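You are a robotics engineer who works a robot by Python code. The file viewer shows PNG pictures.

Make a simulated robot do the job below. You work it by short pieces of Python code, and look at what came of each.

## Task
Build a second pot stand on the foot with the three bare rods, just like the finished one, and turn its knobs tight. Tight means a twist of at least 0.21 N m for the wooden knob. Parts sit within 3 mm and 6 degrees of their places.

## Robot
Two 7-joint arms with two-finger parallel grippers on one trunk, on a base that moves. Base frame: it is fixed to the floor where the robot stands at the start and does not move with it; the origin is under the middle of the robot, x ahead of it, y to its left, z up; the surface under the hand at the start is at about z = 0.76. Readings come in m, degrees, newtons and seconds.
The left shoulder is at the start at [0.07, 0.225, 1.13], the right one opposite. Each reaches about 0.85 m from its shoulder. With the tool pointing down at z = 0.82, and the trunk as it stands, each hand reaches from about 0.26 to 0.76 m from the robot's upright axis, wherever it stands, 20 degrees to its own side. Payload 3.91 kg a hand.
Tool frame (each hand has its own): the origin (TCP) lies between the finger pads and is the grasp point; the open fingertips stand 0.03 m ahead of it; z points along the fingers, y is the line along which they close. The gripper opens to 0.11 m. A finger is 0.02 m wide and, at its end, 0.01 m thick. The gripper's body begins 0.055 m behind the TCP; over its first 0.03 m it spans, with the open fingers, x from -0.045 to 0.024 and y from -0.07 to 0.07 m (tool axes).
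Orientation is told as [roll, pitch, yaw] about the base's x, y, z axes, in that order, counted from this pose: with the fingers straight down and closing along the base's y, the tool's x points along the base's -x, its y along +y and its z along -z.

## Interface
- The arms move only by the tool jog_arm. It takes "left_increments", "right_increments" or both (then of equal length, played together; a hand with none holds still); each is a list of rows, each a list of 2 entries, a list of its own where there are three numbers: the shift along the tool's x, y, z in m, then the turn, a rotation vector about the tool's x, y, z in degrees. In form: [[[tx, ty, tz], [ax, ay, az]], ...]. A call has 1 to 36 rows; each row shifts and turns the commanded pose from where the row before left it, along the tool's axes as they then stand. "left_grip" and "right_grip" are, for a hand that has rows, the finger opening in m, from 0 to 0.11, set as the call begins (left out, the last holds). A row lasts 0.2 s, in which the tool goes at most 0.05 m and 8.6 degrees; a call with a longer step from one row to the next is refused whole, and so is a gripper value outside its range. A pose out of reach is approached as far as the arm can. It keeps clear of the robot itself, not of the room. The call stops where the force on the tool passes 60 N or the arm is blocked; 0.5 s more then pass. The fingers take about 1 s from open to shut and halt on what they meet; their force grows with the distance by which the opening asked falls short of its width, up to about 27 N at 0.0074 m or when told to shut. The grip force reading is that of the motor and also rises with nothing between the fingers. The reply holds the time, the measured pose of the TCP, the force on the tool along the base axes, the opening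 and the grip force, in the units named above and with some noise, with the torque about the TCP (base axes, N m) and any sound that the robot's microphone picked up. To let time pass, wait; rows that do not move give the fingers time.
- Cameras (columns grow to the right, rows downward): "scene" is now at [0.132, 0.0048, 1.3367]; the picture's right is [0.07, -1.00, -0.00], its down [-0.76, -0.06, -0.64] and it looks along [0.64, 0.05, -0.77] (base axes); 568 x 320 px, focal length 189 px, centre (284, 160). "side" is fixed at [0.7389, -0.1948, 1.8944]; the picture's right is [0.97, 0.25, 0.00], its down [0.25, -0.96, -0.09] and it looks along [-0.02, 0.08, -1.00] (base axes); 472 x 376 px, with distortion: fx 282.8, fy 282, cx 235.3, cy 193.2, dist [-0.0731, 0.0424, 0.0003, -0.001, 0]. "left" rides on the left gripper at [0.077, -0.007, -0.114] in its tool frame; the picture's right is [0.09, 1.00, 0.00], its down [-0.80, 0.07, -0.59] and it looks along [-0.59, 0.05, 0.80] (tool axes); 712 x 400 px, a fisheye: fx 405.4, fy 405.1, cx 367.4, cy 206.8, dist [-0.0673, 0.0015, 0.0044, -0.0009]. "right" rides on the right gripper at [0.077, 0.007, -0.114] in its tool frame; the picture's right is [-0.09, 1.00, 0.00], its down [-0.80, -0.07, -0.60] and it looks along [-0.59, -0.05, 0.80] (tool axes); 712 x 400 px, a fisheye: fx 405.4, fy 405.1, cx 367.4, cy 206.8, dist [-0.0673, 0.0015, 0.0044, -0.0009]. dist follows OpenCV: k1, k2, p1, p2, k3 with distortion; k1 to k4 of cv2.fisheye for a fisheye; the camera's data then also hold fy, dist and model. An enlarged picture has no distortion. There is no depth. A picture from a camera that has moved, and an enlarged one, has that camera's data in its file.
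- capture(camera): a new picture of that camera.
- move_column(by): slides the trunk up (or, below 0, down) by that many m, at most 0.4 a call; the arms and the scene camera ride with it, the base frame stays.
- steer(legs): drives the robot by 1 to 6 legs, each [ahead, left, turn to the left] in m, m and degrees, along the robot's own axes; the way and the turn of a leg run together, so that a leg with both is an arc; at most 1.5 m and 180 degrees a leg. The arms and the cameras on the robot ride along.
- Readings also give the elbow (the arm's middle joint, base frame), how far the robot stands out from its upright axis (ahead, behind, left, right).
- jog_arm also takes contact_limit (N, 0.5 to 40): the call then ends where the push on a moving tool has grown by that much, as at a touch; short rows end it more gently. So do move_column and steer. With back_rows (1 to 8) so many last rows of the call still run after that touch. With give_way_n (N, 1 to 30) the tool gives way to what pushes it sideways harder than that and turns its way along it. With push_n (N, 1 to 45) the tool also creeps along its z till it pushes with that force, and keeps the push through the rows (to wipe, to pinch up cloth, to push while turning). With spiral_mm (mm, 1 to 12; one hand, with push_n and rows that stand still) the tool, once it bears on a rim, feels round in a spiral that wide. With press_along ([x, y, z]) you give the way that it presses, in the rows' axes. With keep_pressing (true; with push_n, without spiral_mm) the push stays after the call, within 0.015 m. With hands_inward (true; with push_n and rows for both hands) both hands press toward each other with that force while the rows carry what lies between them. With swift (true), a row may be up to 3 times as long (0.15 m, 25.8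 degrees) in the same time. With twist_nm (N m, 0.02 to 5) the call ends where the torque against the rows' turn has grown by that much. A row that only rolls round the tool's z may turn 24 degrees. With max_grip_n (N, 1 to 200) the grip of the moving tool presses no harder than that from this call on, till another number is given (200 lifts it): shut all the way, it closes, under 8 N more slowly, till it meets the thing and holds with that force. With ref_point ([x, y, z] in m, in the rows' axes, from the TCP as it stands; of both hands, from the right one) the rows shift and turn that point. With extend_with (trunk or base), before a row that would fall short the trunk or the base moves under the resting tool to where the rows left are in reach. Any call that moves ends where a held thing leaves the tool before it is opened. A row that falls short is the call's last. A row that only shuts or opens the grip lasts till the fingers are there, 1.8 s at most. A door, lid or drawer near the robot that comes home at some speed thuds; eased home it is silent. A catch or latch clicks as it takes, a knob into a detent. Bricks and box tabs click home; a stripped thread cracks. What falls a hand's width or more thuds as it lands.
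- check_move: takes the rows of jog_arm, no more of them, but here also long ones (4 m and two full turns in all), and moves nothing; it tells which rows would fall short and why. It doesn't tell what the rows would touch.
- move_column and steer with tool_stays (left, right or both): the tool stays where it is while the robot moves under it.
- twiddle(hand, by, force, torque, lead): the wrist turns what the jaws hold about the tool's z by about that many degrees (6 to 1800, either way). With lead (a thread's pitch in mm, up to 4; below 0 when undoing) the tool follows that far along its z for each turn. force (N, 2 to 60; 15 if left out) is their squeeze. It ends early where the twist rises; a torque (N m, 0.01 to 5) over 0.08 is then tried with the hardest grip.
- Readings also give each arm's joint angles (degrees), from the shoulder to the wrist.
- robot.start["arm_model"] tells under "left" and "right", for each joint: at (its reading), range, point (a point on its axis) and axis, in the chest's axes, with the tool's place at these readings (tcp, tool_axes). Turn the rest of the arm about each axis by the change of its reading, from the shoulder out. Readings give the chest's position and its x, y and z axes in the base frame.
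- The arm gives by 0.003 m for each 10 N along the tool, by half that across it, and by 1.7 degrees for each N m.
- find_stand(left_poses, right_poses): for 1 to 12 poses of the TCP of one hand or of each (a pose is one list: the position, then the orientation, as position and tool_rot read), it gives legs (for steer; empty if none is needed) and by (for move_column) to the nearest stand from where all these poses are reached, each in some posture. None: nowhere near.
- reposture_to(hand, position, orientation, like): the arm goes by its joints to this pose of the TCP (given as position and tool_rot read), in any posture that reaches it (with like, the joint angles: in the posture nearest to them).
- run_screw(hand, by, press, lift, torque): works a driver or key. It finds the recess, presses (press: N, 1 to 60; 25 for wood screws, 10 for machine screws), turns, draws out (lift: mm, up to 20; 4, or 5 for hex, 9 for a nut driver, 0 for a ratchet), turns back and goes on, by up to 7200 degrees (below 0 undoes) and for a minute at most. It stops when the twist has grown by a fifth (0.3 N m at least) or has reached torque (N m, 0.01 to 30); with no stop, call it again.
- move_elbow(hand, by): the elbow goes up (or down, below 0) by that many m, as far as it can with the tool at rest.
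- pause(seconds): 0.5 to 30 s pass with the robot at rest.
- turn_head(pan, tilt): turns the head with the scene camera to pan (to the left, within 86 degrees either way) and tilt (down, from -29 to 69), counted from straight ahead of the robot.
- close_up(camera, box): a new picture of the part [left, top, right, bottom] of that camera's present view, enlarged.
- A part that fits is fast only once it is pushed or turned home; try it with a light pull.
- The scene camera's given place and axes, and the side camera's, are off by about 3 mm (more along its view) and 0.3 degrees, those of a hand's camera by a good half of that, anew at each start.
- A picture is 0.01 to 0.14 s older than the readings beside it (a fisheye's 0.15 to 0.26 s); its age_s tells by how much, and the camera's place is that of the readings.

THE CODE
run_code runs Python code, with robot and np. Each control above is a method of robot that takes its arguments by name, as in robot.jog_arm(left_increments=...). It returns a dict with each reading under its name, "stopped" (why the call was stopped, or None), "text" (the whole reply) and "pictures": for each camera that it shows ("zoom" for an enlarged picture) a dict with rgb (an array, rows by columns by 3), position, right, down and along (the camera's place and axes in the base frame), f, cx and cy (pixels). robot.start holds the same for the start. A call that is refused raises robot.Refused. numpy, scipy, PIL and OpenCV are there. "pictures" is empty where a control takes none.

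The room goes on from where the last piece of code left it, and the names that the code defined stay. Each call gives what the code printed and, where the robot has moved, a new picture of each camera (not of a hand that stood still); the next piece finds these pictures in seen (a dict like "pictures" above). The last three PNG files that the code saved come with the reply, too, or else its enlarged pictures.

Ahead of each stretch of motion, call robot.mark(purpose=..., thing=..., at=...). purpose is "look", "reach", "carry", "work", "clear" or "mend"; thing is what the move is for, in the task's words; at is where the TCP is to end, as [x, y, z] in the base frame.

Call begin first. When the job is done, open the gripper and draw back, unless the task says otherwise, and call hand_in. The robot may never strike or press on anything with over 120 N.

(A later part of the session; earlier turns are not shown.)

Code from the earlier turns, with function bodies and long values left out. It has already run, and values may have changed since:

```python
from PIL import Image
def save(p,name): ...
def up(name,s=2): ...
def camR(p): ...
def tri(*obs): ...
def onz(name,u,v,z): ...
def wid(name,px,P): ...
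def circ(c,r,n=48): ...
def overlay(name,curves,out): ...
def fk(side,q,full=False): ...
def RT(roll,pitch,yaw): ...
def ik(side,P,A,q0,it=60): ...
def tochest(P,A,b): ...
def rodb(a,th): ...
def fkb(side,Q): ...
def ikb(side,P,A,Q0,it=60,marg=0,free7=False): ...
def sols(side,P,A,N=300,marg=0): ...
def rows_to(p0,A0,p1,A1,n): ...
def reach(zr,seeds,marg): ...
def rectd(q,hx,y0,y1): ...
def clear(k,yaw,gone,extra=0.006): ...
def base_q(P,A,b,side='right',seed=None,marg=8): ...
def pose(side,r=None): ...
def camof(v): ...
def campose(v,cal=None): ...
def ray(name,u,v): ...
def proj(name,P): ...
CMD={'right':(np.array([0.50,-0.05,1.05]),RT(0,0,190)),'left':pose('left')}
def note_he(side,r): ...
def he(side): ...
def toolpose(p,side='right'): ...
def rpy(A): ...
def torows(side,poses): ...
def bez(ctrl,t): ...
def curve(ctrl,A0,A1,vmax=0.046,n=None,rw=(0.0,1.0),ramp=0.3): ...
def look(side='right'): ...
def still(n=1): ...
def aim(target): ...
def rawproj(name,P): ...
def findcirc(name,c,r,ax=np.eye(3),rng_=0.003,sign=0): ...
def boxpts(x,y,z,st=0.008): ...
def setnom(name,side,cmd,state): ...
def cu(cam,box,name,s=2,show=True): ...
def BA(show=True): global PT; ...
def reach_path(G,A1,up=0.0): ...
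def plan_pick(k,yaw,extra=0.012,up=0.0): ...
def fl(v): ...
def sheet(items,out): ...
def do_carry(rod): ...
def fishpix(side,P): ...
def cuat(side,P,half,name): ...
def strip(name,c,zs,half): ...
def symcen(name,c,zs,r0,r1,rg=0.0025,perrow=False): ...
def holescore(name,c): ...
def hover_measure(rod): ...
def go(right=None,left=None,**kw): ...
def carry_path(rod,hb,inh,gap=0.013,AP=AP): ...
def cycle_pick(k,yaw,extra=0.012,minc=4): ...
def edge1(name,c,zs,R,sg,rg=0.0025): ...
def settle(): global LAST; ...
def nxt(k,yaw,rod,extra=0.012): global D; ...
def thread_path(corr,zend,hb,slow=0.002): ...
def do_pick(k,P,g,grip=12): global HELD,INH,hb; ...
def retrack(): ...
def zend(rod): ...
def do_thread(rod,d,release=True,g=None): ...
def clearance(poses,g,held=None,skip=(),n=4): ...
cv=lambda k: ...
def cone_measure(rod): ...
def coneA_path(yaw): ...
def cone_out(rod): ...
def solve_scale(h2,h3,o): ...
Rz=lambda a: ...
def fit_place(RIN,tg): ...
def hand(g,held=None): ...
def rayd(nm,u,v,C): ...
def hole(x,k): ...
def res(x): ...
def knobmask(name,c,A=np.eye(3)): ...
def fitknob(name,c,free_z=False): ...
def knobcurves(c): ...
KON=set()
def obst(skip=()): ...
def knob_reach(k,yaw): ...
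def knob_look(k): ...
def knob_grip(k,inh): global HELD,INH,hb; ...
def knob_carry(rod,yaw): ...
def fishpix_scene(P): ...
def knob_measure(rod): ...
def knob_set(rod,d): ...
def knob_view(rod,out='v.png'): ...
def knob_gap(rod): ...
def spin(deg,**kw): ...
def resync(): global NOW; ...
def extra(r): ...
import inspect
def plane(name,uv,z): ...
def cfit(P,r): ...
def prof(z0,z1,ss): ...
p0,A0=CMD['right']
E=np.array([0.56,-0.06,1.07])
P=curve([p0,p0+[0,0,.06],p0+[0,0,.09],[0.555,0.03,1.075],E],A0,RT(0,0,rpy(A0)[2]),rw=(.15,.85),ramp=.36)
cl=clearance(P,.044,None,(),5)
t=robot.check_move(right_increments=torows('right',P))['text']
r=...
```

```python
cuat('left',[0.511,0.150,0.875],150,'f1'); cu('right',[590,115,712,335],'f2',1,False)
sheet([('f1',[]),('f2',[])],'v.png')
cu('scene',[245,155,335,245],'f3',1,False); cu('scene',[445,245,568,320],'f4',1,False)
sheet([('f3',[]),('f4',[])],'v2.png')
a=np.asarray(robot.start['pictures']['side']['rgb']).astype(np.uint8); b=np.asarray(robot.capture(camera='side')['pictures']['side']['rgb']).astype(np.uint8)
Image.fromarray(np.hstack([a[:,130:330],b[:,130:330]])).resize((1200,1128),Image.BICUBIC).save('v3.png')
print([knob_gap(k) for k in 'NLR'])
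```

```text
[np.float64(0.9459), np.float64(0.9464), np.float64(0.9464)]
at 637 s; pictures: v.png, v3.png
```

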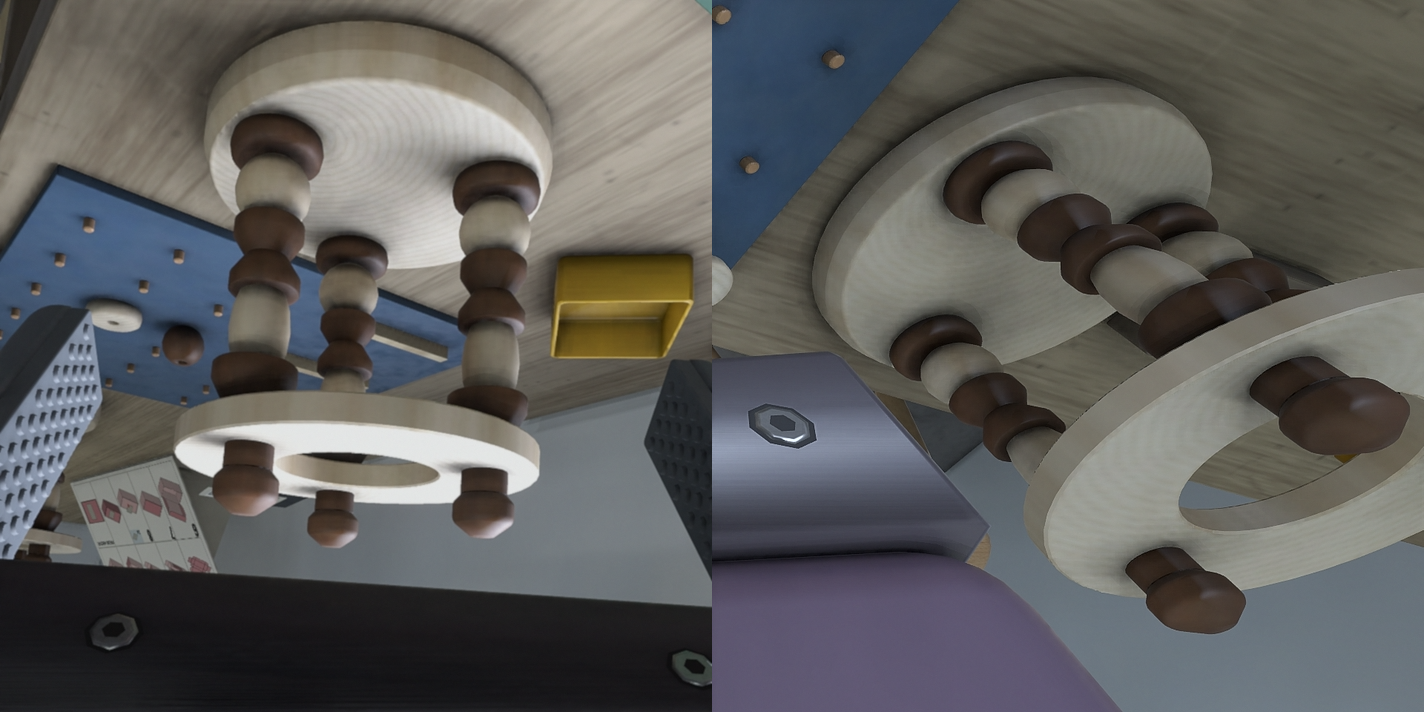

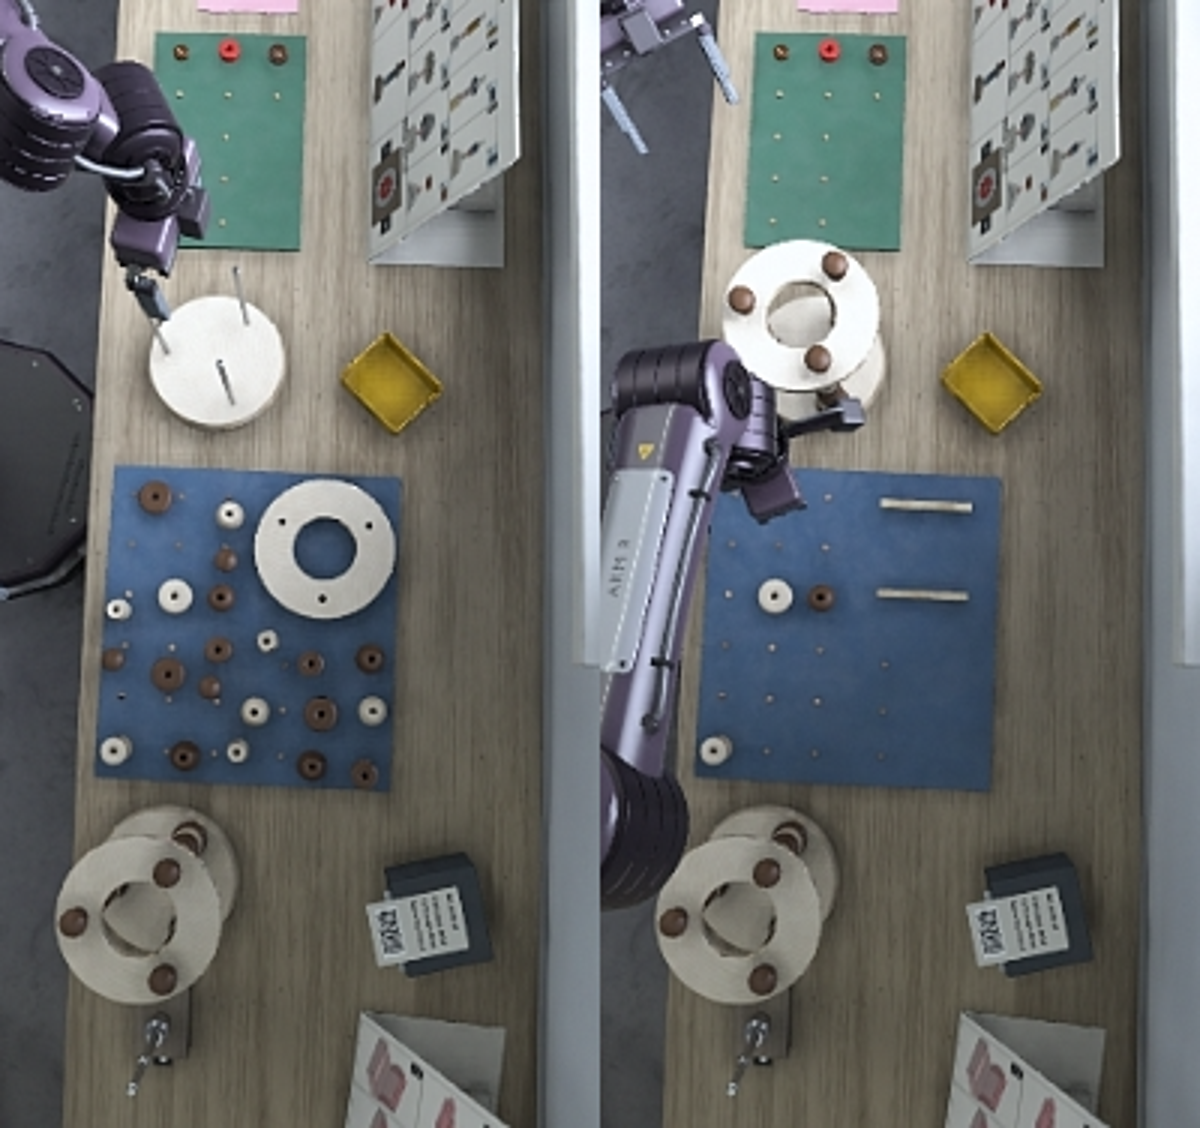

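Request:
hand_in()

```text
Handed in.
```

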